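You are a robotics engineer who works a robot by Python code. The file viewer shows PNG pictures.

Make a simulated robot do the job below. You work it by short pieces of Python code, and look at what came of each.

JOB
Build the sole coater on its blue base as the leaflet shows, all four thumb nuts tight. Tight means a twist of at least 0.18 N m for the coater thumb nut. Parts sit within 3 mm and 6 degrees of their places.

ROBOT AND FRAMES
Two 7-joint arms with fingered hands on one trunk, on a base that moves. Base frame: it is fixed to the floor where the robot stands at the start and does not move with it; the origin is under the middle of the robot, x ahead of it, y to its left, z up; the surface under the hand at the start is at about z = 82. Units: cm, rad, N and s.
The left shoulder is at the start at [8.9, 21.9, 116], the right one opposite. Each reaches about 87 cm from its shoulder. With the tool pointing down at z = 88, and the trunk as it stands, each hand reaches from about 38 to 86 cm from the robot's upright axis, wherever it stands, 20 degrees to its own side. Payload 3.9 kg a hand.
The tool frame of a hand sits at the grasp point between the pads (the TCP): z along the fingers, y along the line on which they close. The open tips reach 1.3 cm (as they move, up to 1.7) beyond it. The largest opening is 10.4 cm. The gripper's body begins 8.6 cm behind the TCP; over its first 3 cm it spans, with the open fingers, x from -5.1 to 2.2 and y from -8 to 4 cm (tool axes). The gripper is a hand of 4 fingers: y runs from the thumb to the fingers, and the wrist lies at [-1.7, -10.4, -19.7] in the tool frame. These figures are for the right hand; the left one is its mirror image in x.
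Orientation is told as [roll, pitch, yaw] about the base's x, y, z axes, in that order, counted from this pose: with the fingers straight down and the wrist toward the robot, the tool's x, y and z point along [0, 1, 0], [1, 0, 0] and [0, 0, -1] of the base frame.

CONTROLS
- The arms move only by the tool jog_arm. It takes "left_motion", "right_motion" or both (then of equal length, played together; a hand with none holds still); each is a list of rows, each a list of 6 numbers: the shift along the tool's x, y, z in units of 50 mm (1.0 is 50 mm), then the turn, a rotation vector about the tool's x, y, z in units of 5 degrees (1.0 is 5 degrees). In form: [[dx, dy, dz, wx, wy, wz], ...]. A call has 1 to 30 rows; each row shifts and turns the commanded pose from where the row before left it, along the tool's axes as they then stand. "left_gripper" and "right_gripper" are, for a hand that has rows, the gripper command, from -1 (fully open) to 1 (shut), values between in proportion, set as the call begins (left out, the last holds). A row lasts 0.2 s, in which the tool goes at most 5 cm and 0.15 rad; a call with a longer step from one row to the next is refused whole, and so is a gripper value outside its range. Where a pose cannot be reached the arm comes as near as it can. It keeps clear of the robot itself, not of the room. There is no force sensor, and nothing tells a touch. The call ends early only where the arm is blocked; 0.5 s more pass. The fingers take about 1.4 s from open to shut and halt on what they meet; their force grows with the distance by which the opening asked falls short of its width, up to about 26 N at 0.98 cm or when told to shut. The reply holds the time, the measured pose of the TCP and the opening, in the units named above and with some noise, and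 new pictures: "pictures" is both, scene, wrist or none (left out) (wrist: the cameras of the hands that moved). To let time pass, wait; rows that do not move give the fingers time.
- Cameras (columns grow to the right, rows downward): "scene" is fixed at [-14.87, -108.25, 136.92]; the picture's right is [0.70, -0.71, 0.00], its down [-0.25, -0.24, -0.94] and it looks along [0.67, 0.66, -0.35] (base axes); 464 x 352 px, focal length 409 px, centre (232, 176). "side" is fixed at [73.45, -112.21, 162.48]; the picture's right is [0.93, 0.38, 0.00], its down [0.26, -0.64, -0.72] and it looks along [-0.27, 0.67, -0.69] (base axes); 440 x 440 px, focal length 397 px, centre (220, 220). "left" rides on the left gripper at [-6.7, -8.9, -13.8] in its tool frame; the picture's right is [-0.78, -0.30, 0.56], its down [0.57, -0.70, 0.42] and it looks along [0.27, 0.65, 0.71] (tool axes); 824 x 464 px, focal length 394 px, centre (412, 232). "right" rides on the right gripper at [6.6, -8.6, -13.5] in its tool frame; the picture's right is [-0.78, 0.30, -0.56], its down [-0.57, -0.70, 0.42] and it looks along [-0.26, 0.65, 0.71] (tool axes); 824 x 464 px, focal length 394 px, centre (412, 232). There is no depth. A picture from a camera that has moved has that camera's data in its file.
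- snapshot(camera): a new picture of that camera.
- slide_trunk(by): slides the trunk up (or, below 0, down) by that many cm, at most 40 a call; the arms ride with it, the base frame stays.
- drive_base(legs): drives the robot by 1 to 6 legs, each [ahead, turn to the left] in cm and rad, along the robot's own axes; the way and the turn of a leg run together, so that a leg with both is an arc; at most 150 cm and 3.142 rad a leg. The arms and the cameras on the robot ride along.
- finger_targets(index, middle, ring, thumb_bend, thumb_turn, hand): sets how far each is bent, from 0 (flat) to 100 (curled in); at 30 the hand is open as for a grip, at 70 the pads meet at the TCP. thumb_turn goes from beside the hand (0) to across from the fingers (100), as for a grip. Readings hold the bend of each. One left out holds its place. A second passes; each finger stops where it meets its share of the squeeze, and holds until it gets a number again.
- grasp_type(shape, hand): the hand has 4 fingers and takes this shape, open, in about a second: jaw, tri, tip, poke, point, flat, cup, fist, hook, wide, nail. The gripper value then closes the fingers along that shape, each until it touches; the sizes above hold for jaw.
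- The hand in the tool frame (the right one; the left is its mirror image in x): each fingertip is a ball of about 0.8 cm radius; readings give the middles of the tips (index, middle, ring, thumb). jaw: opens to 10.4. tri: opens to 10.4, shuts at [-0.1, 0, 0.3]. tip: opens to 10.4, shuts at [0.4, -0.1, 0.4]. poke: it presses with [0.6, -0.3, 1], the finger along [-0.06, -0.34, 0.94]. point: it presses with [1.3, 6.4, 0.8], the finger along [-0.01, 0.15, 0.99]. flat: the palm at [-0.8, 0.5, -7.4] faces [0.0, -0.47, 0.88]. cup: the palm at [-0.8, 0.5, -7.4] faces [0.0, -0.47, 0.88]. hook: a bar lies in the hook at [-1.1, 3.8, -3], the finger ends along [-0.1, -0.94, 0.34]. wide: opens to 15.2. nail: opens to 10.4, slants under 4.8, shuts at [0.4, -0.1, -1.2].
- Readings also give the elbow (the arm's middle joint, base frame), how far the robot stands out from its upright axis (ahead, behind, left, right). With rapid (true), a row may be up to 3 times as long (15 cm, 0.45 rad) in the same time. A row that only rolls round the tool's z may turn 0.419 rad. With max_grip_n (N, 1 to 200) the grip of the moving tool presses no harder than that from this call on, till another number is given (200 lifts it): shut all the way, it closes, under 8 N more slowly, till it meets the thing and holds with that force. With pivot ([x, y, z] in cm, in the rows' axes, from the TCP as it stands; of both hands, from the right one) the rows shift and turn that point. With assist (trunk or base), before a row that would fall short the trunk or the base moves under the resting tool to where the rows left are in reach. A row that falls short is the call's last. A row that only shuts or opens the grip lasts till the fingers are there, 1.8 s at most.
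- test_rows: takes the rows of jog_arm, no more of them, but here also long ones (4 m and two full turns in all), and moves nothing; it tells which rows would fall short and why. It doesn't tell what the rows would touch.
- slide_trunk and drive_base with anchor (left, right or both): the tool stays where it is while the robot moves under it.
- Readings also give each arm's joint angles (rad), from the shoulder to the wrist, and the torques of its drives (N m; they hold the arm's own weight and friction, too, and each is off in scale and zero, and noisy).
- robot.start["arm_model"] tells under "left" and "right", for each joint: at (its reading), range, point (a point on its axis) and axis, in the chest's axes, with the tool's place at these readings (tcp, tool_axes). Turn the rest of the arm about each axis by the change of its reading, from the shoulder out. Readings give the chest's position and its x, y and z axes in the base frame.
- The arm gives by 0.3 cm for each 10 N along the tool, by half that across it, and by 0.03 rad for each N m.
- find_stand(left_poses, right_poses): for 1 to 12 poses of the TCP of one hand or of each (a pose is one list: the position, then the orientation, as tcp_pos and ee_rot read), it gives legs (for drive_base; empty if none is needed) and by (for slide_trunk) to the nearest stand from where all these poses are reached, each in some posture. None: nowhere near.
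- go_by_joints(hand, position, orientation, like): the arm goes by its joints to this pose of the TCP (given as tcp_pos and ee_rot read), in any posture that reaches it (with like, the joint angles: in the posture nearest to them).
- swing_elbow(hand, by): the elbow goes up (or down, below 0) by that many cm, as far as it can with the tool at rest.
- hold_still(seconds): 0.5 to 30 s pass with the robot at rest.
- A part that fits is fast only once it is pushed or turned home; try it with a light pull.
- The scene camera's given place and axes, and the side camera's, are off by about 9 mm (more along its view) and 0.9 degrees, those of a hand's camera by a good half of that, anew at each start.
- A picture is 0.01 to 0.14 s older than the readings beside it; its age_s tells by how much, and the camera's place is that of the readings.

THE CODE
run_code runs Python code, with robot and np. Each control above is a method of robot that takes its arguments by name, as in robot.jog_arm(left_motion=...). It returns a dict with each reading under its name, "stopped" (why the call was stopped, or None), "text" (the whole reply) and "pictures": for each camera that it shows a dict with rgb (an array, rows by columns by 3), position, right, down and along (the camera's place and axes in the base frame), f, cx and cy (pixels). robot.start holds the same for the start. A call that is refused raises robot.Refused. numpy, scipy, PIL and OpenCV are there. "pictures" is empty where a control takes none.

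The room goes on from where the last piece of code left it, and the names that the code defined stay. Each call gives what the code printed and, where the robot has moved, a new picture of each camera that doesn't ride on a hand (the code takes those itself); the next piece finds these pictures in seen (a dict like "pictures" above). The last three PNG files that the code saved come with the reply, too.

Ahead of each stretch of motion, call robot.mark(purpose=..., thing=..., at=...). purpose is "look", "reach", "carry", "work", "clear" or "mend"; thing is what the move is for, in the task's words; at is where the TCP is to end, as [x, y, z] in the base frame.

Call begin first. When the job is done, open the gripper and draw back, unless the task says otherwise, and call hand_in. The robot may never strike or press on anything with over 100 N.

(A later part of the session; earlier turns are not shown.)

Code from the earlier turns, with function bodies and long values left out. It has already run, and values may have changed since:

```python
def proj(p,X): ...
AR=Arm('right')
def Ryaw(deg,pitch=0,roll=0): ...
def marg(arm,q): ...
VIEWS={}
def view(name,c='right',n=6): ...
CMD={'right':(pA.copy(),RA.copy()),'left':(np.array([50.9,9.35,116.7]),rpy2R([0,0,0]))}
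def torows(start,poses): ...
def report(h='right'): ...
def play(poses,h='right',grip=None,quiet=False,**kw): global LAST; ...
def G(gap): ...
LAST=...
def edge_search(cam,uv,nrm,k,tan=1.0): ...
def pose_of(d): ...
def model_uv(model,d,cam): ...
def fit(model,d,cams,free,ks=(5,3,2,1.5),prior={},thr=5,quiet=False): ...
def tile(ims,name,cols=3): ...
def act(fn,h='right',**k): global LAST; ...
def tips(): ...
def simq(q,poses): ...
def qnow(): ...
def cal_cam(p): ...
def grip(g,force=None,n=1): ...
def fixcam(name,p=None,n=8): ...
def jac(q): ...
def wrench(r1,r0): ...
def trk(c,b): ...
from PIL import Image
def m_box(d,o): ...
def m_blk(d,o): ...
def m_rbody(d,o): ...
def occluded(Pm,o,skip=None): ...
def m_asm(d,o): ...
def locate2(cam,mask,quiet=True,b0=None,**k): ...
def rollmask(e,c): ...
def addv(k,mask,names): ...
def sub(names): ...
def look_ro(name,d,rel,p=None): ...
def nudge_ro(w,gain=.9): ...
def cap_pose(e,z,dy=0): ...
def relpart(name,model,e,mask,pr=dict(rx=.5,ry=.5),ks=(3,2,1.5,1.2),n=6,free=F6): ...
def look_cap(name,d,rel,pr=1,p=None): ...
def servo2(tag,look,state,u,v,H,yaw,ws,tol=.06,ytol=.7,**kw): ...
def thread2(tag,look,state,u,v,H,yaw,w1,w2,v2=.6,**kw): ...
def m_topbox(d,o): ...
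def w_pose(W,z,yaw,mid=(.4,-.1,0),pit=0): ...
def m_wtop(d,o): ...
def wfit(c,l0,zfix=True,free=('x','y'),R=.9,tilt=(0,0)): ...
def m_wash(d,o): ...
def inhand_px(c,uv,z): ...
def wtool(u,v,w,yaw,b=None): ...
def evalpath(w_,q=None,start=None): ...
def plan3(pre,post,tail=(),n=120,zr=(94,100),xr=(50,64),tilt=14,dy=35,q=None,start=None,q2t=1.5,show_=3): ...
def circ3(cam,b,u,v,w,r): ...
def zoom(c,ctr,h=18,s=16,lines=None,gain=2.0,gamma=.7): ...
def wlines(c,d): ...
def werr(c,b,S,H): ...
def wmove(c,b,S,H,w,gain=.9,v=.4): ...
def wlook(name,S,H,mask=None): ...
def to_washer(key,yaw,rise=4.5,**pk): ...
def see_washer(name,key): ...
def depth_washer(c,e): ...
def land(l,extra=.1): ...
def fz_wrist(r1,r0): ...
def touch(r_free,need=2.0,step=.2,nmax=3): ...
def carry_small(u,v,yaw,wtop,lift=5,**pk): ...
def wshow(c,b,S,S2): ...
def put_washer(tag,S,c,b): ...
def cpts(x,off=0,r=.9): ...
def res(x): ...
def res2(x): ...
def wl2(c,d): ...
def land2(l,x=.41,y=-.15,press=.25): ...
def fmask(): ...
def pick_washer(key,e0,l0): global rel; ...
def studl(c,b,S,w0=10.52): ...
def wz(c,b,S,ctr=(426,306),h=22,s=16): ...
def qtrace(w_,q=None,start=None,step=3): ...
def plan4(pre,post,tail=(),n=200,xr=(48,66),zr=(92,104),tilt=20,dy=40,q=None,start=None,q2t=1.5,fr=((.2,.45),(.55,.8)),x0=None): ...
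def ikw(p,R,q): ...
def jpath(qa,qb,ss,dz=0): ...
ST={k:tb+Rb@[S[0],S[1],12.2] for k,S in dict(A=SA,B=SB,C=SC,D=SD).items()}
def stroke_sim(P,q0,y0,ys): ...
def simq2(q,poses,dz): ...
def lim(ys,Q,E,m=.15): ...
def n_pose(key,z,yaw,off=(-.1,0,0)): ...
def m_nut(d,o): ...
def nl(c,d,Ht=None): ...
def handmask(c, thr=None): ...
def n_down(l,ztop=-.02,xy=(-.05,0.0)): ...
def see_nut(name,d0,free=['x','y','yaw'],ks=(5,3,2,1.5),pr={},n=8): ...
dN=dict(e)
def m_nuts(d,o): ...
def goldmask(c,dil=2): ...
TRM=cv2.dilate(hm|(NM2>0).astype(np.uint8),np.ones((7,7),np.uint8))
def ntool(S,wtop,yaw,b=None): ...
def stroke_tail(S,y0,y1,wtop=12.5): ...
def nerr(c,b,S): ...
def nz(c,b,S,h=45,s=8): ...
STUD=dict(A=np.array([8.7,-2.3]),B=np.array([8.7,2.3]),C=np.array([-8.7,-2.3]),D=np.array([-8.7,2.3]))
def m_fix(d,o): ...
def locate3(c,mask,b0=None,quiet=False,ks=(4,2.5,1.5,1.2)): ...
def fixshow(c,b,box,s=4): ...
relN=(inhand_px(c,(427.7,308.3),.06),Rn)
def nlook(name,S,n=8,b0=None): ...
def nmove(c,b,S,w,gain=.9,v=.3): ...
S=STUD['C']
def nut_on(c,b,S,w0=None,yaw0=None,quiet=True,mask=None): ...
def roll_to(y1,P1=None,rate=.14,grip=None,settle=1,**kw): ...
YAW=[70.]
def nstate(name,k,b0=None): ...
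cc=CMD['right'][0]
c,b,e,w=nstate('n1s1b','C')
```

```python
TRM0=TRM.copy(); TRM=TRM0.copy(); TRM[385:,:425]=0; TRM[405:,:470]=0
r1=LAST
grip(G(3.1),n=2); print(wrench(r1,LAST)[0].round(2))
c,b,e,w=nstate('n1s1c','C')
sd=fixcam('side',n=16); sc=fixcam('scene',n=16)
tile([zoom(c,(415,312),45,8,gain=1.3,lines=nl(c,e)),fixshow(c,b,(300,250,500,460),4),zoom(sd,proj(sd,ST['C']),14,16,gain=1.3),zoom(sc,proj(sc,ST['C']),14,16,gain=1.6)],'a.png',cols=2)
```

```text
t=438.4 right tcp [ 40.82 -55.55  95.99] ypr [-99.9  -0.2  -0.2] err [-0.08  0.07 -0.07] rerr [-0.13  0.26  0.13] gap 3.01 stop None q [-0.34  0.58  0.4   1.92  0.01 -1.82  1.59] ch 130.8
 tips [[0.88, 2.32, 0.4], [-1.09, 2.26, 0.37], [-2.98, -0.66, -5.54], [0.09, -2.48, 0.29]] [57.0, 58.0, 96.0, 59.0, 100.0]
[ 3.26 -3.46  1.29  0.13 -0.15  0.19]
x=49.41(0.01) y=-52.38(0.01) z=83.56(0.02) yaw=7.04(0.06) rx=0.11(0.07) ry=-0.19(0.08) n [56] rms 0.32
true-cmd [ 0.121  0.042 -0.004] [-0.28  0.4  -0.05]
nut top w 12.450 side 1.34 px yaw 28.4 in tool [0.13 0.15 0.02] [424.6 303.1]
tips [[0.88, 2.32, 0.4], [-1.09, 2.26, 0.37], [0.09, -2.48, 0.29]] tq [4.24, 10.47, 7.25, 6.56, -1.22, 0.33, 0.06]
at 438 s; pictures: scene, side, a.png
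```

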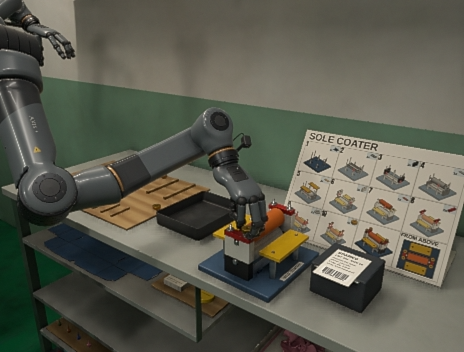

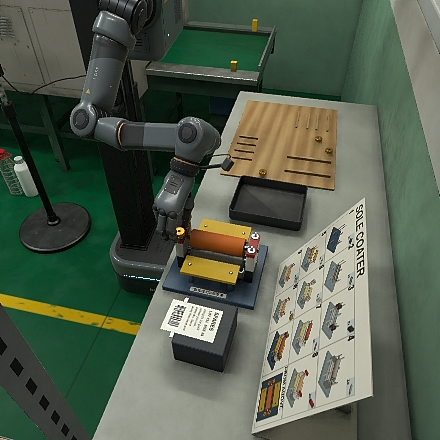

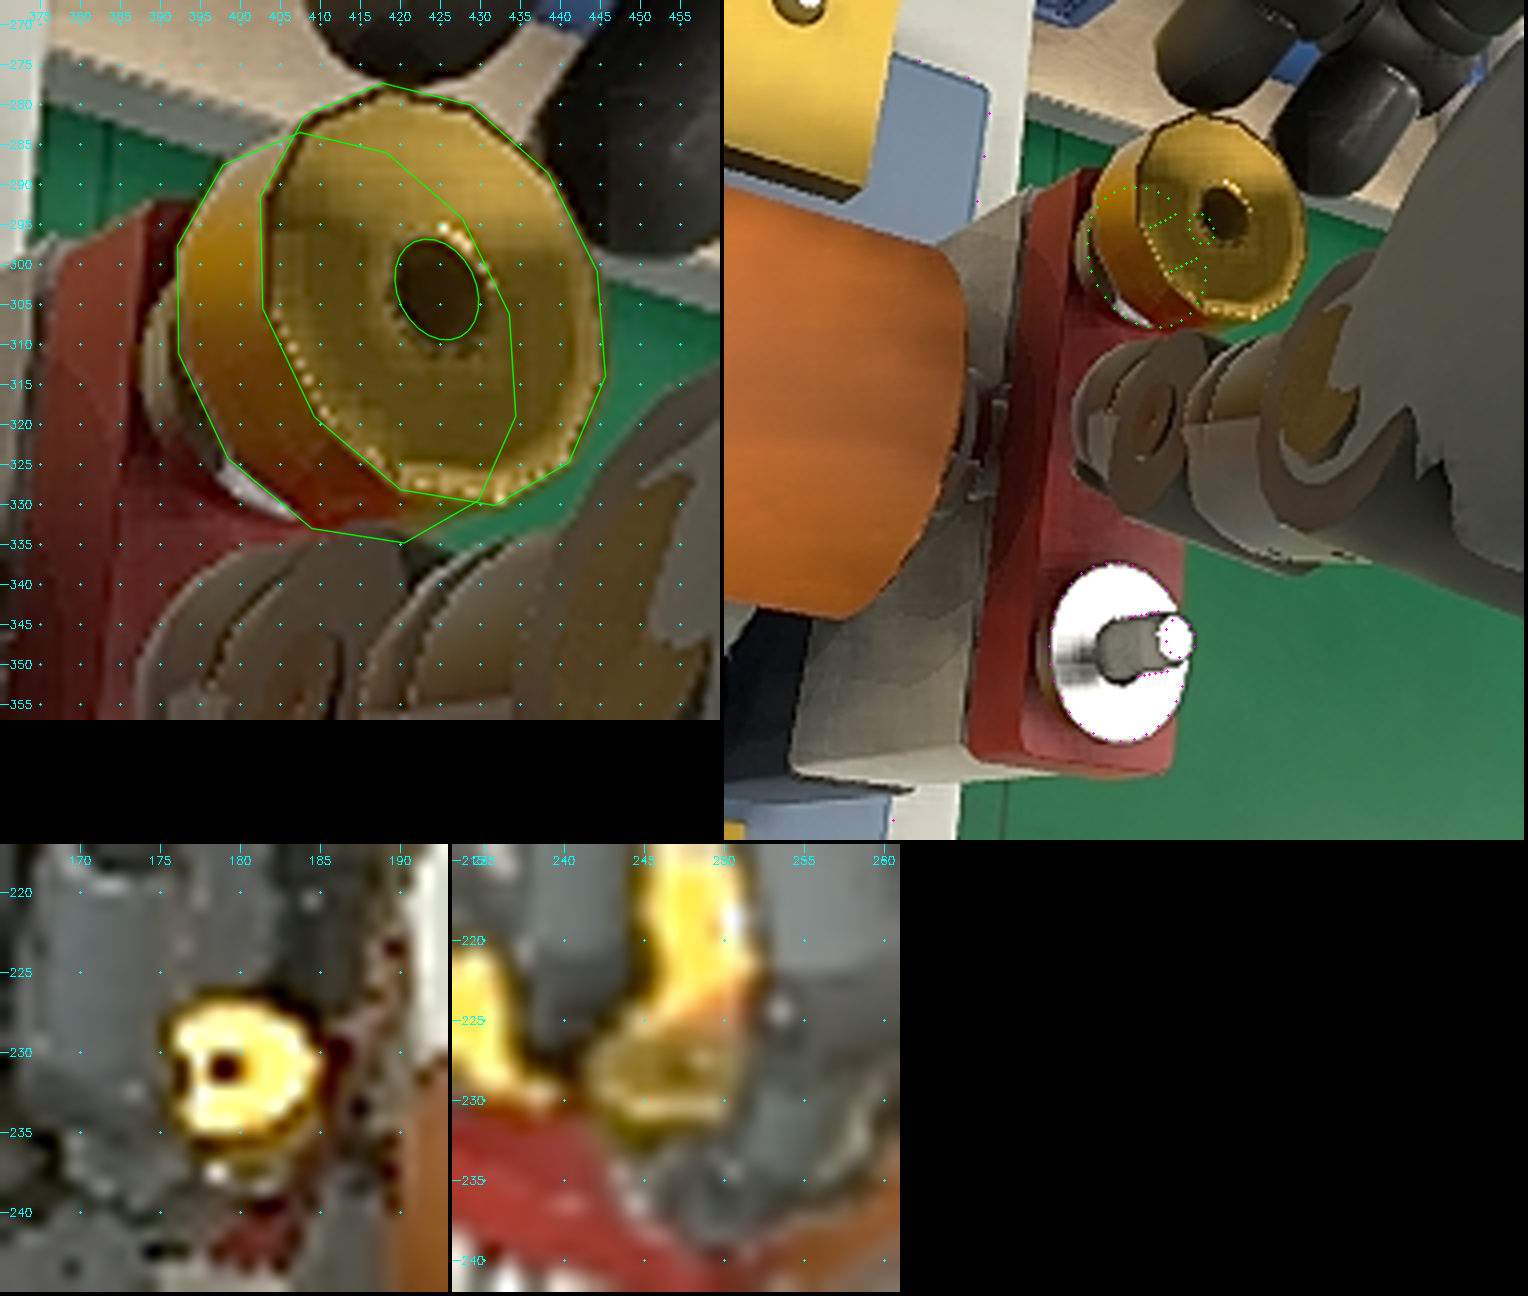

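```python
def roll(y1,rate=.2,grip=None,pre=0,shift=None,settle=0,quiet=False,**kw):
    """optional small shift in the first rows, then pure rolls about the tool's z"""
    P0,R0_=CMD['right']; y0=YAW[0]; P1=P0 if shift is None else P0+np.array(shift,float)
    po=[(P0+(P1-P0)*(i+1)/max(pre,1),R0_) for i in range(max(pre,0 if shift is None else 1))]
    D=np.radians(abs(y1-y0)); n=max(3,int(np.ceil(D/rate+2.0))); wts=np.minimum(1,np.minimum(np.arange(1,n+1),np.arange(n,0,-1))/3.); s=np.cumsum(wts)/wts.sum()
    po+=[(P1,Ryaw(y0+(y1-y0)*x)) for x in s]; po+=[po[-1]]*settle
    rows=np.round(np.array(torows(CMD['right'],po)),6).tolist(); a={} if grip is None else dict(right_gripper=float(grip))
    r=act('jog_arm',right_motion=rows,**a,**kw); CMD['right']=po[-1]; YAW[0]=y1
    if not quiet: report()
    if r['stopped']: raise RuntimeError(r['stopped'])
    return r
Q,E=simq(qnow(),[(CMD['right'][0],Ryaw(y)) for y in np.arange(-100,101,5.)]); print(np.array([marg(AR,q) for q in Q]).round(2))
cc=CMD['right'][0]
roll(85,shift=np.array([41.04,-55.77,cc[2]-.03])-cc)
c,b,e,w=nstate('n1s2a','C')
tile([zoom(c,(415,312),45,8,gain=1.5,lines=nl(c,e)),fixshow(c,b,(300,200,500,400),4)],'a.png',cols=2)
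```

```text
[0.19 0.24 0.3  0.36 0.43 0.48 0.46 0.45 0.44 0.44 0.43 0.42 0.4  0.37 0.34 0.31 0.29 0.26 0.24 0.22 0.22 0.22 0.23 0.25 0.27 0.3  0.33 0.36 0.39 0.42 0.46
 0.49 0.53 0.55 0.5  0.45 0.4  0.35 0.31 0.27 0.23]
t=442.9 right tcp [ 41.06 -55.73  96.15] ypr [84.9 -0.1 -0.2] err [0.02 0.04 0.12] rerr [ 0.1  -0.18 -0.15] gap 3.04 stop None q [-0.41  1.21  0.45  1.29  1.89 -1.67 -1.8 ] ch 130.78
x=49.41(0.03) y=-52.40(0.03) z=83.64(0.03) yaw=6.87(0.12) rx=-0.17(0.07) ry=0.00(0.12) n [18] rms 0.17
true-cmd [ 0.106 -0.122 -0.03 ] [ 0.17 -0.16 -0.06]
nut top w 12.495 side 0.41 px yaw 15.8 in tool [ 0.03  0.14 -0.08] [428.2 305.5]
tips [[0.88, 2.32, 0.4], [-1.09, 2.26, 0.37], [0.09, -2.48, 0.29]] tq [4.35, 15.2, 9.04, 2.95, 0.1, 0.01, 0.07]
at 443 s; pictures: scene, side, a.png
```

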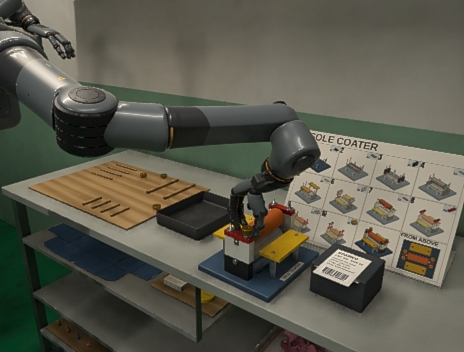

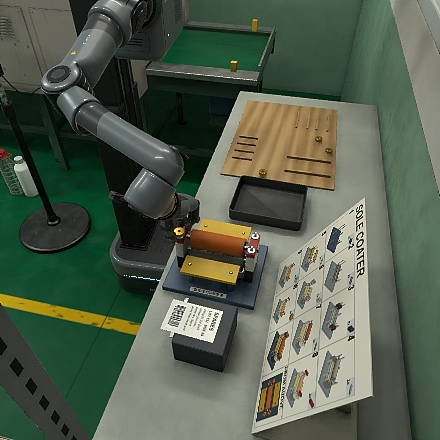

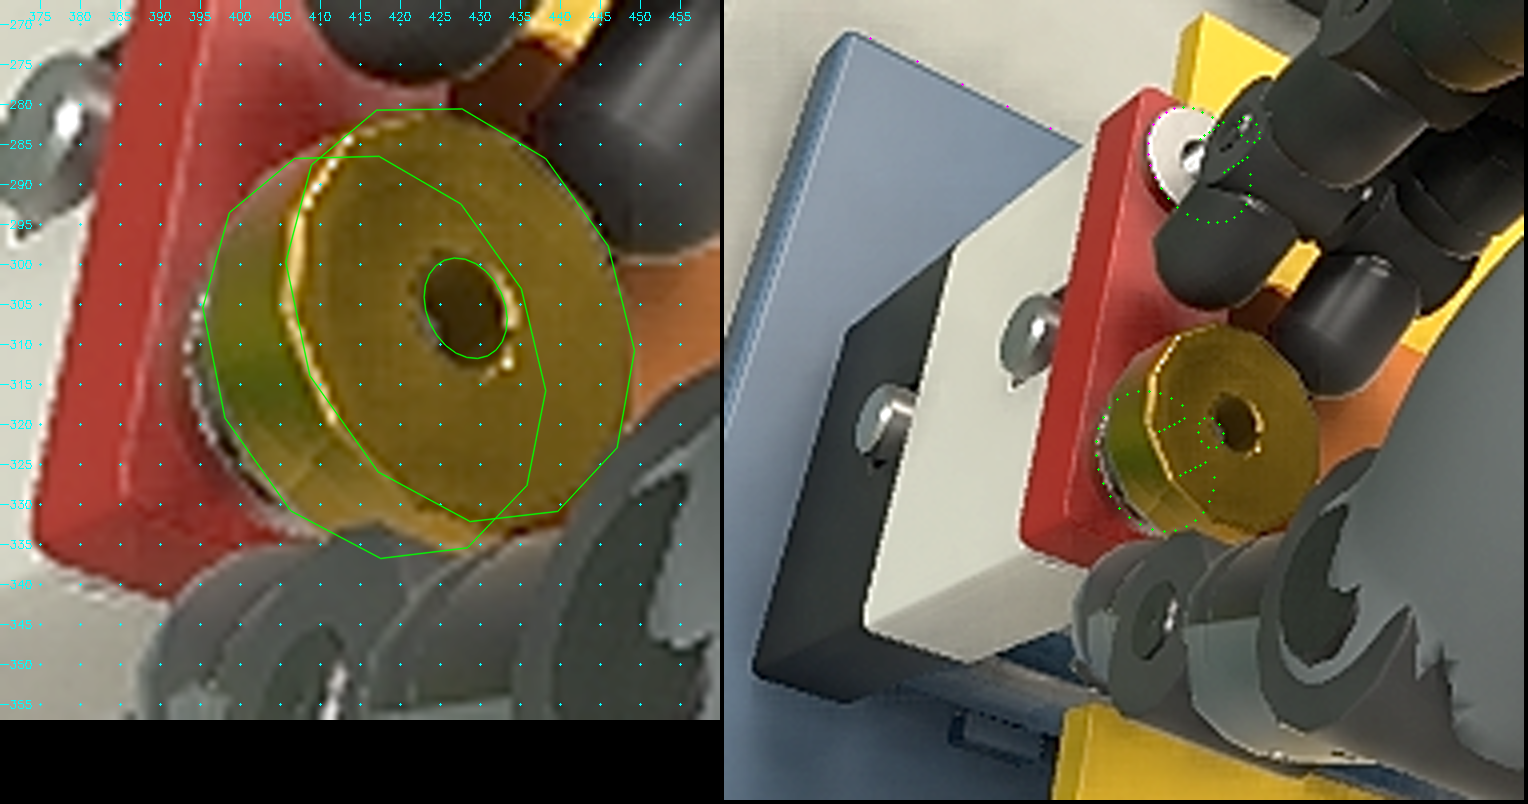

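```python
def side_h(k,n=20):
    sd=fixcam('side',n=n); u=proj(sd,ST[k]); x0,y0=int(u[0])-9,int(u[1])-11; im=sd['rgb'][y0:y0+20,x0:x0+19].astype(float)
    wgt=np.clip((im[...,1]-im[...,2]*.0-120)/60,0,1)*np.clip((im[...,0]-im[...,2]-40)/30,0,1); yy,xx=np.mgrid[:20,:19]+.5
    return sd,(round(x0+(wgt*xx).sum()/wgt.sum(),2),round(y0+(wgt*yy).sum()/wgt.sum(),2),round(wgt.sum(),1))
HIST=[]
sd,sh=side_h('C'); HIST.append((c,sd)); print(sh)
def drive(y1,force=8,rate=.2,dz=-.03,shift=(0,0)):
    return roll(y1,rate=rate,grip=1,pre=3,shift=[shift[0],shift[1],dz],max_grip_n=force)
def back(y0,gap=3.1,rate=.22,shift=None):
    return roll(y0,rate=rate,grip=G(gap),pre=2,shift=shift)
r1=drive(-100,shift=(0,.05)); print(tips()[[0,1,3]].tolist(),r1['right_joint torques'])
p=view('n1s2b',n=4); cb=cal_cam(p)
back(85)
c,b,e,w=nstate('n1s3a','C'); sd,sh=side_h('C'); HIST.append((c,sd)); print(sh)
tile([zoom(x[0],(415,312),36,8,gain=1.5) for x in HIST]+[zoom(cb,(415,312),36,8,gain=1.3)]+[zoom(x[1],proj(sd,ST['C']),12,24,gain=1.0) for x in HIST],'a.png',cols=3)
```

```text
(np.float64(178.3), np.float64(231.41), np.float64(39.6))
t=448.5 right tcp [ 41.15 -55.56  96.14] ypr [-100.1   -0.1    0. ] err [0.11 0.16 0.14] rerr [-0.06  0.01 -0.1 ] gap 1.63 stop None q [-0.3   0.53  0.43  1.9  -0.04 -1.82  1.54] ch 130.64
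[[0.8, 1.57, 0.4], [-1.0, 1.62, 0.35], [-0.01, -1.8, 0.28]] [4.5, 9.86, 7.33, 7.51, -1.27, 0.38, 0.09]
t=453.7 right tcp [ 41.11 -55.71  95.97] ypr [84.9 -0.1 -0.1] err [ 0.07  0.01 -0.03] rerr [ 0.05 -0.06 -0.14] gap 2.83 stop None q [-0.39  1.18  0.47  1.29  1.85 -1.69 -1.79] ch 130.66
x=49.39(0.03) y=-52.45(0.03) z=83.61(0.03) yaw=6.88(0.12) rx=-0.20(0.07) ry=-0.01(0.12) n [19] rms 0.19
true-cmd [ 0.237 -0.067 -0.055] [ 0.3  -0.06 -0.16]
nut top w 12.440 side 1.64 px yaw 4.8 in tool [ 0.15  0.02 -0.08] [426.2 307.2]
tips [[0.89, 2.27, 0.44], [-1.14, 2.35, 0.4], [-0.03, -2.57, 0.26]] tq [4.19, 15.3, 8.87, 3.12, 0.1, 0.0, 0.06]
(np.float64(178.59), np.float64(231.29), np.float64(37.0))
at 454 s; pictures: scene, side, a.png
```

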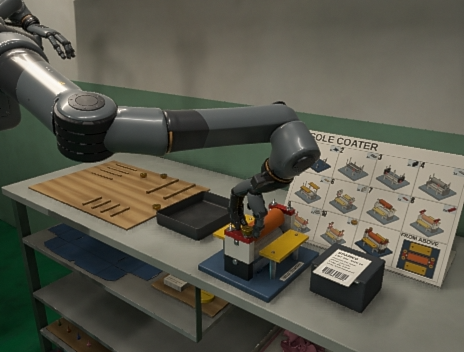

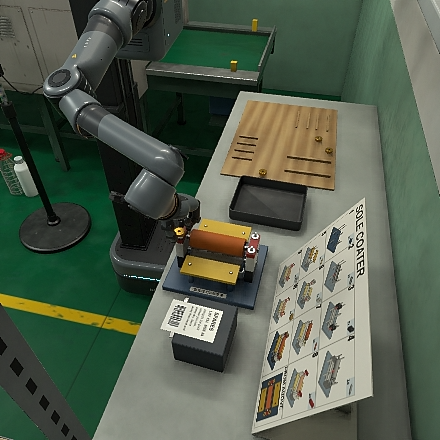

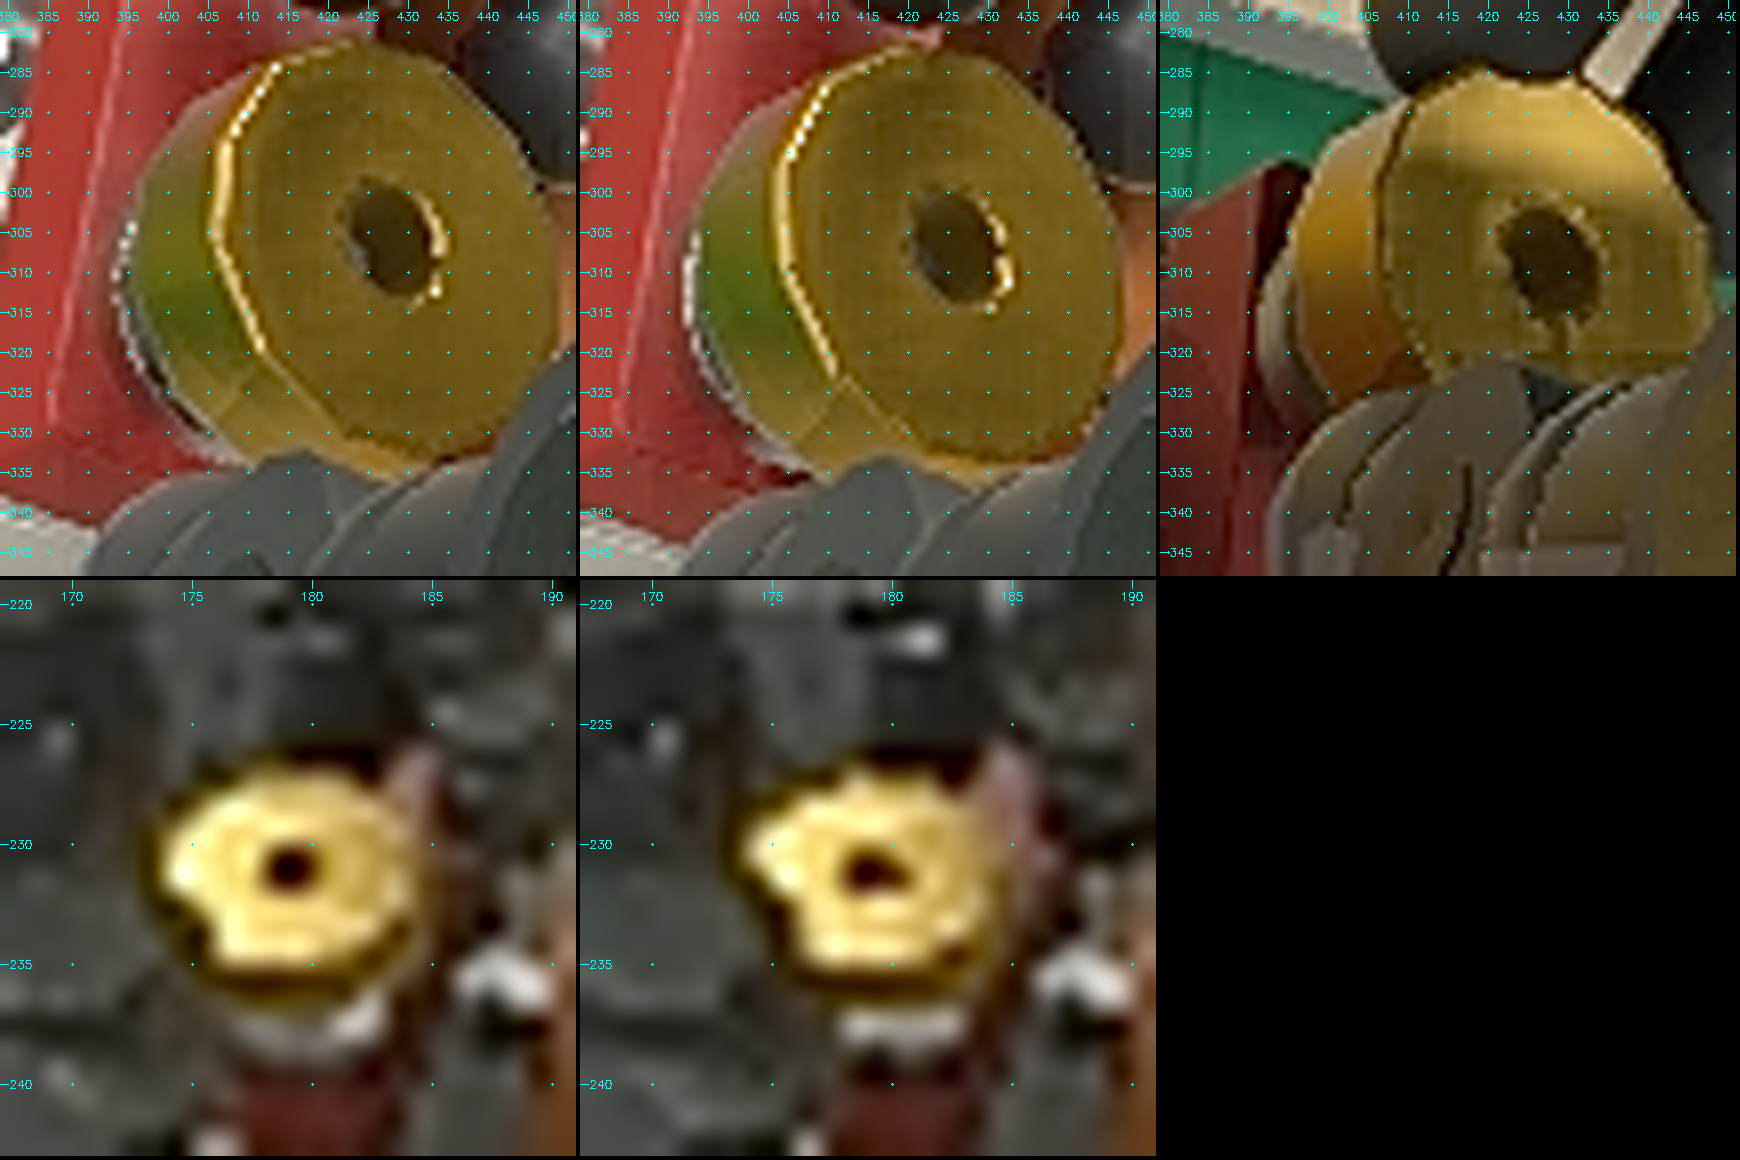

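```python
def nyaw(c,e,mask=None):
    """nut yaw (mod 30) from the 12-fold ripple of its outline"""
    c=dict(c); c['mask']=goldmask(c,1) if mask is None else mask; t,R=pose_of(dict(e,yaw=0)); a=np.radians(np.arange(0,360,2.)); U=np.c_[np.cos(a),np.sin(a),0*a]; o=R.T@(c['position']-t); f=((o-U*1.28)*U).sum(1)>0
    P=U*1.28-np.outer(f,[0,0,e['H']]); W=t+P@R.T; uv=proj(c,W); dr=(proj(c,W+.01*U@R.T)-uv)/.01; T=proj(c,W+.01*np.c_[-U[:,1],U[:,0],0*a]@R.T)-uv; T/=np.linalg.norm(T,axis=1)[:,None]; n=np.c_[T[:,1],-T[:,0]]
    off,st=edge_search(c,uv,n,1.6,tan=.6); g=(dr*n).sum(1); ok=(st>5)&(c['mask'][uv[:,1].astype(int),uv[:,0].astype(int)]==0)
    A=np.c_[n,n*f[:,None],g,g*np.cos(2*a),g*np.sin(2*a),g*np.cos(12*a),g*np.sin(12*a)][ok]; y=off[ok]; w_=np.ones(len(y))
    for i in range(6): x=np.linalg.lstsq(A*w_[:,None],y*w_,rcond=1e-3)[0]; w_=1/np.sqrt(1+((y-A@x)/.2)**2)
    return round(np.degrees(np.arctan2(x[-1],x[-2]))/12%30,1),round(np.hypot(x[-1],x[-2]),3)
for nm in('n1s1c','n1s2a','n1s3a'):
    c_=cal_cam(VIEWS[nm]); b_=locate3(c_,TRM,quiet=True); e_,w=nut_on(c_,b_,STUD['C']); print(nyaw(c_,e_))
REF=r1; ims=[zoom(c,(415,312),36,8,gain=1.5)]
def cyc(name,k,y0,y1,force=8,dz=-.05,shift=(0,0)):
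    global c,b,e,w,r_end
    r_end=drive(y1,force=force,dz=dz,shift=shift); f_=wrench(r_end,REF)[0]; print('  END',f_.round(2),tips()[[0,1,3]].tolist(),r_end['right_joint torques'][4:])
    view(name+'e',n=4)
    if abs(f_[5])>.15: return True
    back(y0); c,b,e,w=nstate(name,k); print('  yaw',nyaw(c,e),side_h(k,10)[1]); ims.append(zoom(c,(415,312),36,8,gain=1.5)); return False
for i in range(3):
    if cyc(f'n1s{4+i}a','C',95,-100,shift=(-.04,0) if i==0 else (0,0)): break
tile(ims,'a.png',cols=4)
```

```text
nut top w 12.450 side 1.34 px yaw 28.4 in tool [0.13 0.15 0.02] [424.6 303.1]
(np.float64(29.3), np.float64(0.013))
nut top w 12.495 side 0.41 px yaw 15.8 in tool [ 0.03  0.14 -0.08] [428.2 305.5]
(np.float64(26.1), np.float64(0.013))
nut top w 12.440 side 1.64 px yaw 4.8 in tool [ 0.15  0.02 -0.08] [426.2 307.2]
(np.float64(4.5), np.float64(0.008))
t=458.9 right tcp [ 41.22 -55.68  95.97] ypr [-100.3    0.     0.3] err [0.22 0.04 0.02] rerr [-0.06 -0.34 -0.27] gap 1.26 stop None q [-0.31  0.54  0.42  1.9  -0.03 -1.82  1.55] ch 130.6
  END [-1.2   1.14  4.32  0.37 -0.71  0.44] [[0.83, 1.58, 0.54], [-1.08, 1.66, 0.43], [-0.09, -1.76, 0.26]] [-1.22, -0.15, 0.08]
at 459 s; pictures: scene, side, a.png
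```

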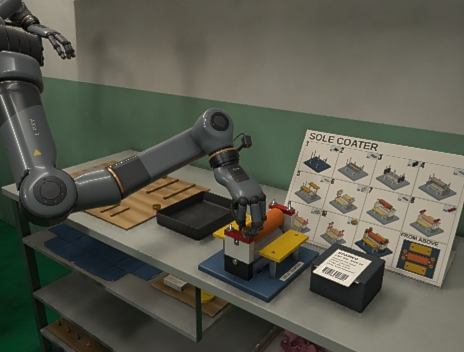

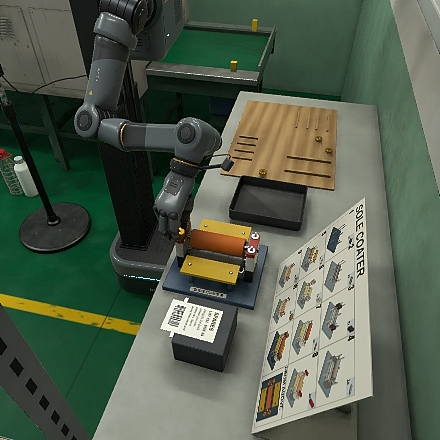

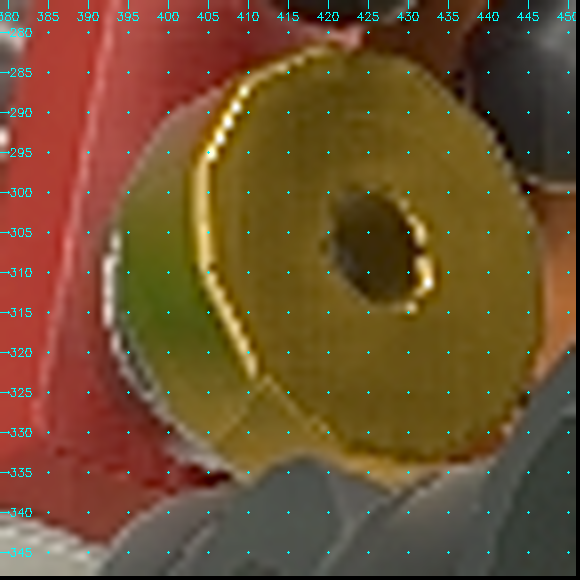

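```python
def twist(r1,r0):
    """force at the nut and twist about z that the hand exerts (twist > 0: tightening), from the change of joint torques"""
    J=jac(np.array(r1['right_joint angles'])); dt=np.array(r1['right_joint torques'])-r0['right_joint torques']
    w=1/np.array([.7,.7,.5,.5,.25,.3,.04]); A=np.c_[J[:3].T,-J[5]]; x=np.linalg.lstsq(A*w[:,None],dt*w,rcond=None)[0]; cov=np.linalg.inv((A*w[:,None]).T@(A*w[:,None]))
    return x.round(2),round(float(np.sqrt(cov[3,3])),2)
print(jac(qnow()).round(3))
print(twist(r_end,REF),twist(VIEWS['n1s1b']['read'],REF),twist(VIEWS['n1s1c']['read'],REF))
tile([zoom(cal_cam(VIEWS[n_]),(420,308),40,8,gain=1.3) for n_ in('n1s1b','n1s2b','n1s4ae')],'a.png')
```

```text
[[ 0.449  0.142 -0.095  0.197  0.039  0.217  0.032]
 [ 0.162 -0.244 -0.31   0.17   0.154 -0.033 -0.019]
 [ 0.205  0.37   0.231  0.291 -0.151  0.016  0.01 ]
 [ 0.202 -0.951 -0.181 -0.159  0.977 -0.164 -0.103]
 [-0.934 -0.114 -0.551 -0.801 -0.042 -0.783 -0.592]
 [ 0.296  0.289 -0.815  0.577  0.211  0.601 -0.799]]
(array([-1.71, -1.53, -3.63,  0.06]), 0.07) (array([-3.75,  1.52, -2.63,  0.05]), 0.07) (array([ 0.12, -1.78, -1.56, -0.07]), 0.07)
at 459 s; pictures: a.png
```

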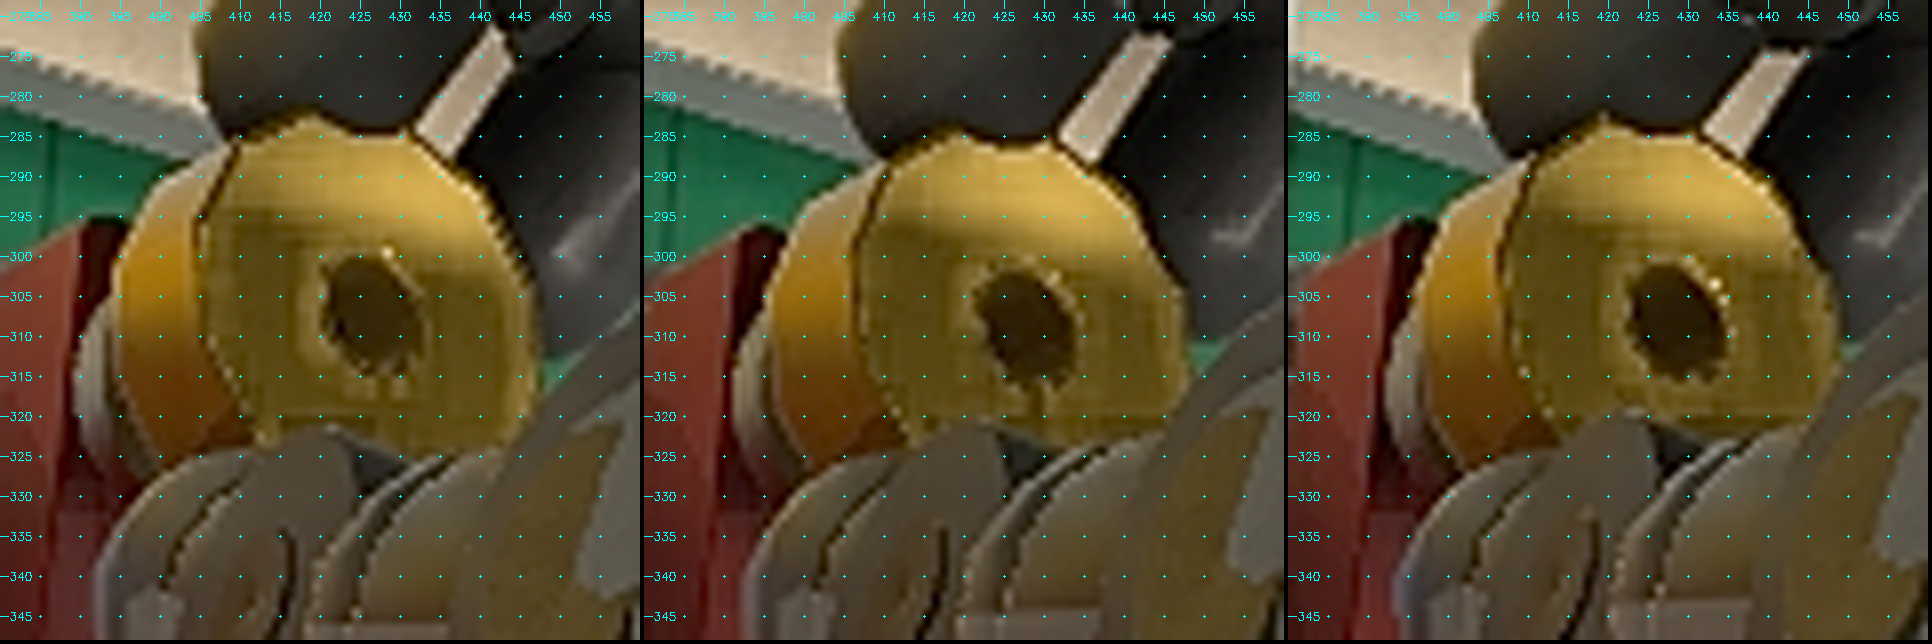

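```python
ims=[]
for nm in('n1h1','n1h2','n1s1a','n1s1b','n1s1c','n1s2a','n1s2b','n1s3a','n1s4ae'):
    c_=cal_cam(VIEWS[nm]); b_=locate3(c_,TRM,quiet=True); print(nm,end=' '); e_,w=nut_on(c_,b_,STUD['C']); u=proj(c_,pose_of(e_)[0])
    ims.append(zoom(c_,u,11,20,gain=2.8,lines=[circ3(c_,b_,*STUD['C'],11.97,.19)]))
tile(ims,'a.png',cols=3)
```

```text
n1h1 nut top w 12.675 side 0.63 px yaw 10.0 in tool [-0.05  0.03 -0.01] [428.2 308.8]
n1h2 nut top w 12.495 side 0.43 px yaw 10.7 in tool [-0.   -0.01 -0.12] [428.5 308.1]
n1s1a nut top w 12.545 side 0.36 px yaw 24.0 in tool [-0.01 -0.03 -0.11] [428.  307.9]
n1s1b nut top w 12.445 side 2.10 px yaw 24.9 in tool [-0.06  0.08  0.11] [426.  306.3]
n1s1c nut top w 12.450 side 1.34 px yaw 28.4 in tool [0.13 0.15 0.02] [424.6 303.1]
n1s2a nut top w 12.495 side 0.41 px yaw 15.8 in tool [ 0.03  0.14 -0.08] [428.2 305.5]
n1s2b nut top w 12.380 side 1.01 px yaw 29.2 in tool [-0.12  0.03  0.07] [427.5 308.5]
n1s3a nut top w 12.440 side 1.64 px yaw 4.8 in tool [ 0.15  0.02 -0.08] [426.2 307.2]
n1s4ae nut top w 12.420 side 1.16 px yaw 1.2 in tool [-0.12  0.07  0.04] [428.  307.5]
at 459 s; pictures: a.png
```

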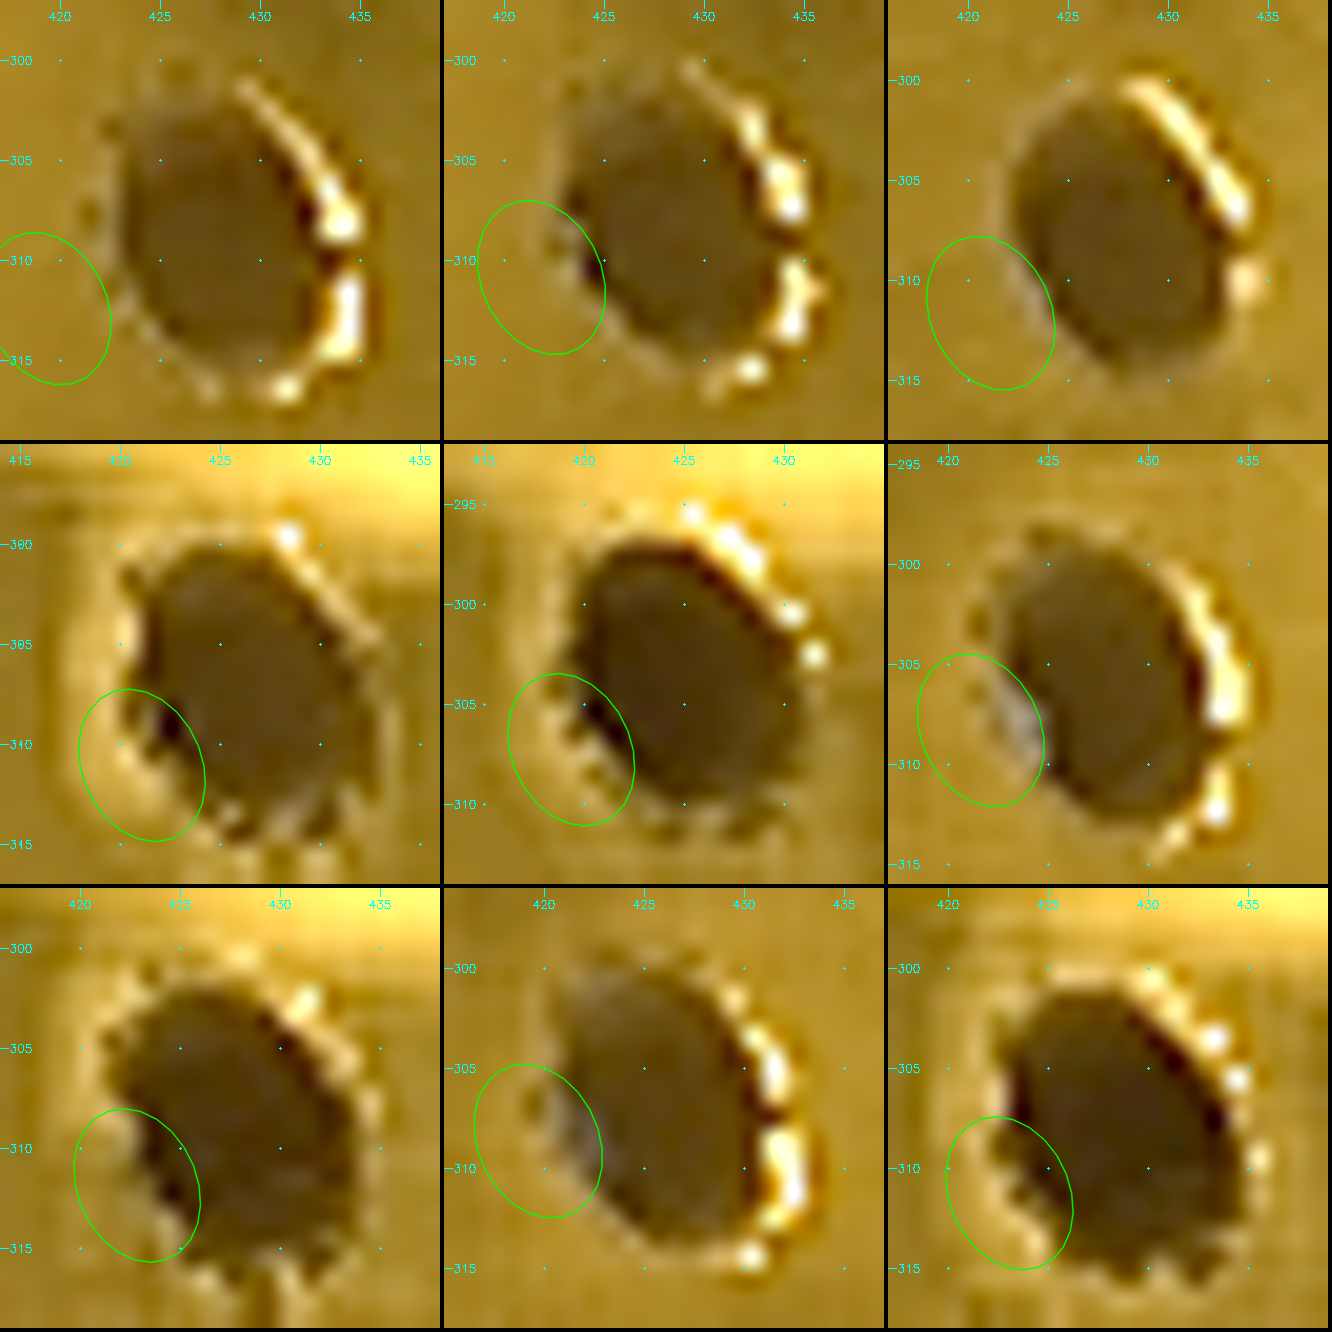

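```python
def hz(c,b,e,k): return zoom(c,proj(c,pose_of(e)[0]),11,16,gain=2.8,lines=[circ3(c,b,*STUD[k],11.97,.19)])
ims=[]
back(85); c,b,e,w=nstate('n1s4a','C'); print('  yaw',nyaw(c,e),side_h('C',10)[1]); ims.append(hz(c,b,e,'C')); big=[zoom(c,(415,312),36,5,gain=1.5)]
def cyc(name,k,y0,y1,force=8,dz=-.05,shift=(0,0)):
    global c,b,e,w,r_end
    r_end=drive(y1,force=force,dz=dz,shift=shift); f_,s_=twist(r_end,REF); print('  END',f_,tips()[[0,1,3]].tolist(),r_end['right_joint torques'][4:])
    view(name+'e',n=4)
    if f_[3]>.17: return True
    back(y0); c,b,e,w=nstate(name,k); print('  yaw',nyaw(c,e),side_h(k,10)[1]); ims.append(hz(c,b,e,k)); big.append(zoom(c,(415,312),36,5,gain=1.5)); return False
for i in range(2):
    if cyc(f'n1s{5+i}a','C',85,-100,force=10): break
tile(ims+big,'a.png',cols=3)
```

```text
t=463.9 right tcp [ 41.2  -55.77  95.92] ypr [85.  -0.1 -0.2] err [ 0.2  -0.05 -0.03] rerr [ 0.1  -0.18 -0.03] gap 3.2 stop None q [-0.39  1.18  0.46  1.29  1.85 -1.69 -1.79] ch 130.68
x=49.48(0.03) y=-52.42(0.03) z=83.68(0.03) yaw=6.87(0.12) rx=-0.14(0.07) ry=0.02(0.12) n [18] rms 0.17
true-cmd [ 0.191 -0.106 -0.103] [ 0.21 -0.22 -0.02]
nut top w 12.360 side 0.88 px yaw 3.6 in tool [ 0.07  0.07 -0.1 ] [427.7 306.6]
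tips [[0.88, 2.25, 0.39], [-1.12, 2.3, 0.23], [-0.02, -2.53, 0.29]] tq [4.12, 15.56, 8.76, 2.86, 0.22, -0.01, 0.02]
  yaw (np.float64(4.4), np.float64(0.016)) (np.float64(178.61), np.float64(231.48), np.float64(42.3))
t=469.2 right tcp [ 41.15 -55.81  95.82] ypr [-100.2    0.    -0.3] err [ 0.15 -0.09 -0.08] rerr [ 0.06  0.34 -0.15] gap 1.72 stop None q [-0.3   0.54  0.42  1.9  -0.03 -1.82  1.54] ch 130.64
  END [-1.32 -2.22 -2.32 -0.1 ] [[0.78, 1.64, 0.43], [-1.07, 1.49, 0.36], [0.0, -1.79, 0.28]] [-1.31, 0.06, -0.01]
t=474.3 right tcp [ 41.14 -55.77  95.85] ypr [84.9  0.2  0. ] err [ 0.14 -0.05 -0.05] rerr [-0.17  0.02 -0.09] gap 2.98 stop None q [-0.4   1.18  0.46  1.3   1.86 -1.68 -1.78] ch 130.72
x=49.45(0.03) y=-52.56(0.02) z=83.62(0.03) yaw=6.89(0.12) rx=-0.22(0.08) ry=-0.00(0.12) n [16] rms 0.22
true-cmd [ 0.177 -0.003 -0.055] [ 0.1   0.11 -0.03]
nut top w 12.320 side 0.76 px yaw 5.7 in tool [ 0.04 -0.03 -0.06] [426.9 308.7]
tips [[0.94, 2.19, 0.43], [-1.16, 2.34, 0.43], [0.01, -2.43, 0.22]] tq [4.15, 14.76, 8.92, 2.56, 0.22, 0.0, 0.02]
  yaw (np.float64(5.9), np.float64(0.014)) (np.float64(178.78), np.float64(231.44), np.float64(35.0))
t=479.5 right tcp [ 41.15 -55.84  95.81] ypr [-100.2    0.    -0.1] err [ 0.15 -0.12 -0.04] rerr [ 0.02  0.11 -0.21] gap 1.51 stop None q [-0.31  0.55  0.41  1.9  -0.02 -1.82  1.56] ch 130.56
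  END [-0.46 -0.66 -1.47  0.07] [[0.82, 1.53, 0.4], [-1.15, 1.48, 0.42], [-0.14, -1.88, 0.33]] [-1.31, 0.1, 0.13]
t=484.8 right tcp [ 41.   -55.69  95.78] ypr [84.6  0.1 -0.1] err [ 0.    0.03 -0.07] rerr [-0.07 -0.11 -0.37] gap 3.03 stop None q [-0.4   1.18  0.46  1.3   1.86 -1.68 -1.79] ch 130.56
x=49.47(0.03) y=-52.44(0.02) z=83.63(0.03) yaw=6.88(0.12) rx=-0.17(0.09) ry=0.01(0.12) n [17] rms 0.17
true-cmd [ 0.063 -0.116 -0.073] [ 0.11 -0.17 -0.36]
nut top w 12.305 side 0.10 px yaw 5.9 in tool [-0.06  0.09 -0.11] [429.6 306.8]
tips [[0.88, 2.4, 0.38], [-1.07, 2.3, 0.36], [-0.04, -2.56, 0.35]] tq [3.15, 14.53, 9.0, 3.23, 0.2, 0.11, 0.1]
  yaw (np.float64(8.8), np.float64(0.012)) (np.float64(177.99), np.float64(231.84), np.float64(37.1))
at 485 s; pictures: scene, side, a.png
```

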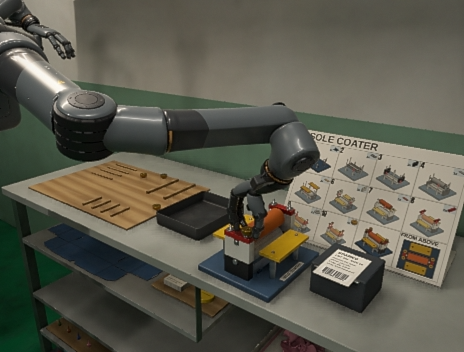

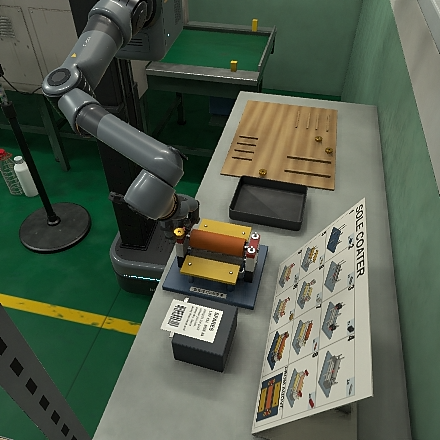

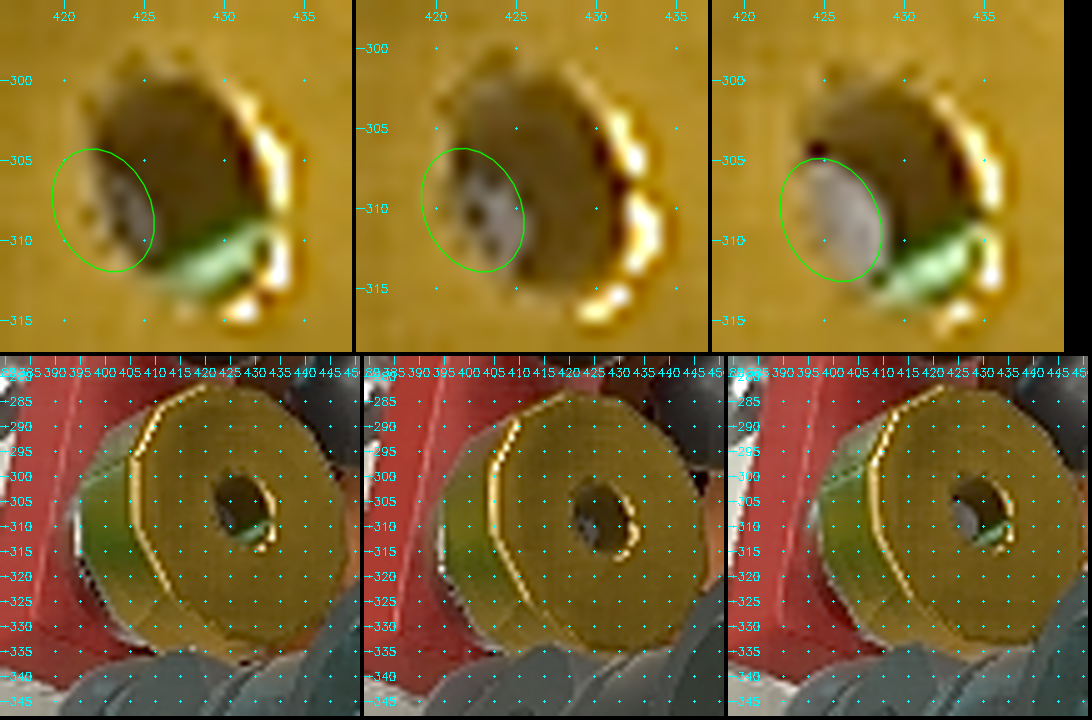

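```python
ims=[];big=[]
for i in range(2):
    if cyc(f'n1s{7+i}a','C',85,-100,force=10): print('TIGHT?'); break
tile(ims+big+[zoom(cal_cam(VIEWS[f'n1s{7+j}ae']),(420,308),36,5,gain=1.3) for j in range(i+1)],'a.png',cols=3)
```

```text
t=489.9 right tcp [ 41.27 -55.83  95.71] ypr [-100.     0.1    0.5] err [ 0.27 -0.11 -0.09] rerr [ 0.03 -0.47  0.02] gap 1.83 stop None q [-0.32  0.55  0.41  1.9  -0.01 -1.81  1.57] ch 130.57
  END [-1.37 -1.7  -1.19  0.  ] [[0.78, 1.59, 0.5], [-1.07, 1.65, 0.29], [0.04, -1.79, 0.32]] [-1.54, 0.0, 0.07]
t=495.0 right tcp [ 41.19 -55.82  95.68] ypr [84.9  0.   0. ] err [ 0.19 -0.1  -0.12] rerr [ 0.    0.   -0.14] gap 3.09 stop None q [-0.4   1.19  0.45  1.29  1.86 -1.68 -1.79] ch 130.88
x=49.60(0.03) y=-52.48(0.03) z=83.59(0.03) yaw=6.88(0.12) rx=-0.10(0.08) ry=0.01(0.12) n [15] rms 0.15
true-cmd [ 0.103 -0.098 -0.069] [ 0.11 -0.03 -0.11]
nut top w 12.225 side 0.49 px yaw 9.7 in tool [-0.02  0.07 -0.08] [428.7 307.3]
tips [[0.95, 2.32, 0.36], [-1.12, 2.3, 0.37], [-0.07, -2.43, 0.37]] tq [3.54, 14.49, 9.0, 2.94, 0.32, 0.15, 0.02]
  yaw (np.float64(9.0), np.float64(0.02)) (np.float64(178.02), np.float64(231.89), np.float64(33.3))
t=500.7 right tcp [ 41.11 -55.5   95.66] ypr [-100.    -0.1    0.2] err [ 0.11  0.22 -0.09] rerr [-0.09 -0.16 -0.04] gap 1.7 stop None q [-0.33  0.56  0.41  1.91 -0.   -1.81  1.58] ch 130.56
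  END [ 0.03 -2.73 -0.55  0.06] [[0.76, 1.56, 0.4], [-1.11, 1.56, 0.32], [0.19, -1.73, 0.35]] [-1.65, 0.36, 0.19]
t=505.7 right tcp [ 41.12 -55.77  95.71] ypr [84.9 -0.3 -0.1] err [ 0.12 -0.05 -0.04] rerr [ 0.28 -0.14 -0.09] gap 3.22 stop None q [-0.4   1.2   0.44  1.28  1.88 -1.67 -1.8 ] ch 130.76
x=49.54(0.03) y=-52.39(0.03) z=83.61(0.04) yaw=6.88(0.12) rx=0.00(0.08) ry=0.00(0.12) n [14] rms 0.10
true-cmd [ 0.096 -0.11  -0.097] [ 0.22 -0.19 -0.12]
nut top w 12.205 side 0.15 px yaw 24.5 in tool [-0.03  0.08 -0.14] [429.4 306.5]
tips [[0.88, 2.27, 0.41], [-1.05, 2.32, 0.38], [-0.04, -2.31, 0.27]] tq [4.15, 15.19, 9.09, 2.71, 0.22, -0.02, 0.1]
  yaw (np.float64(22.4), np.float64(0.014)) (np.float64(178.3), np.float64(231.98), np.float64(36.3))
at 506 s; pictures: scene, side, a.png
```

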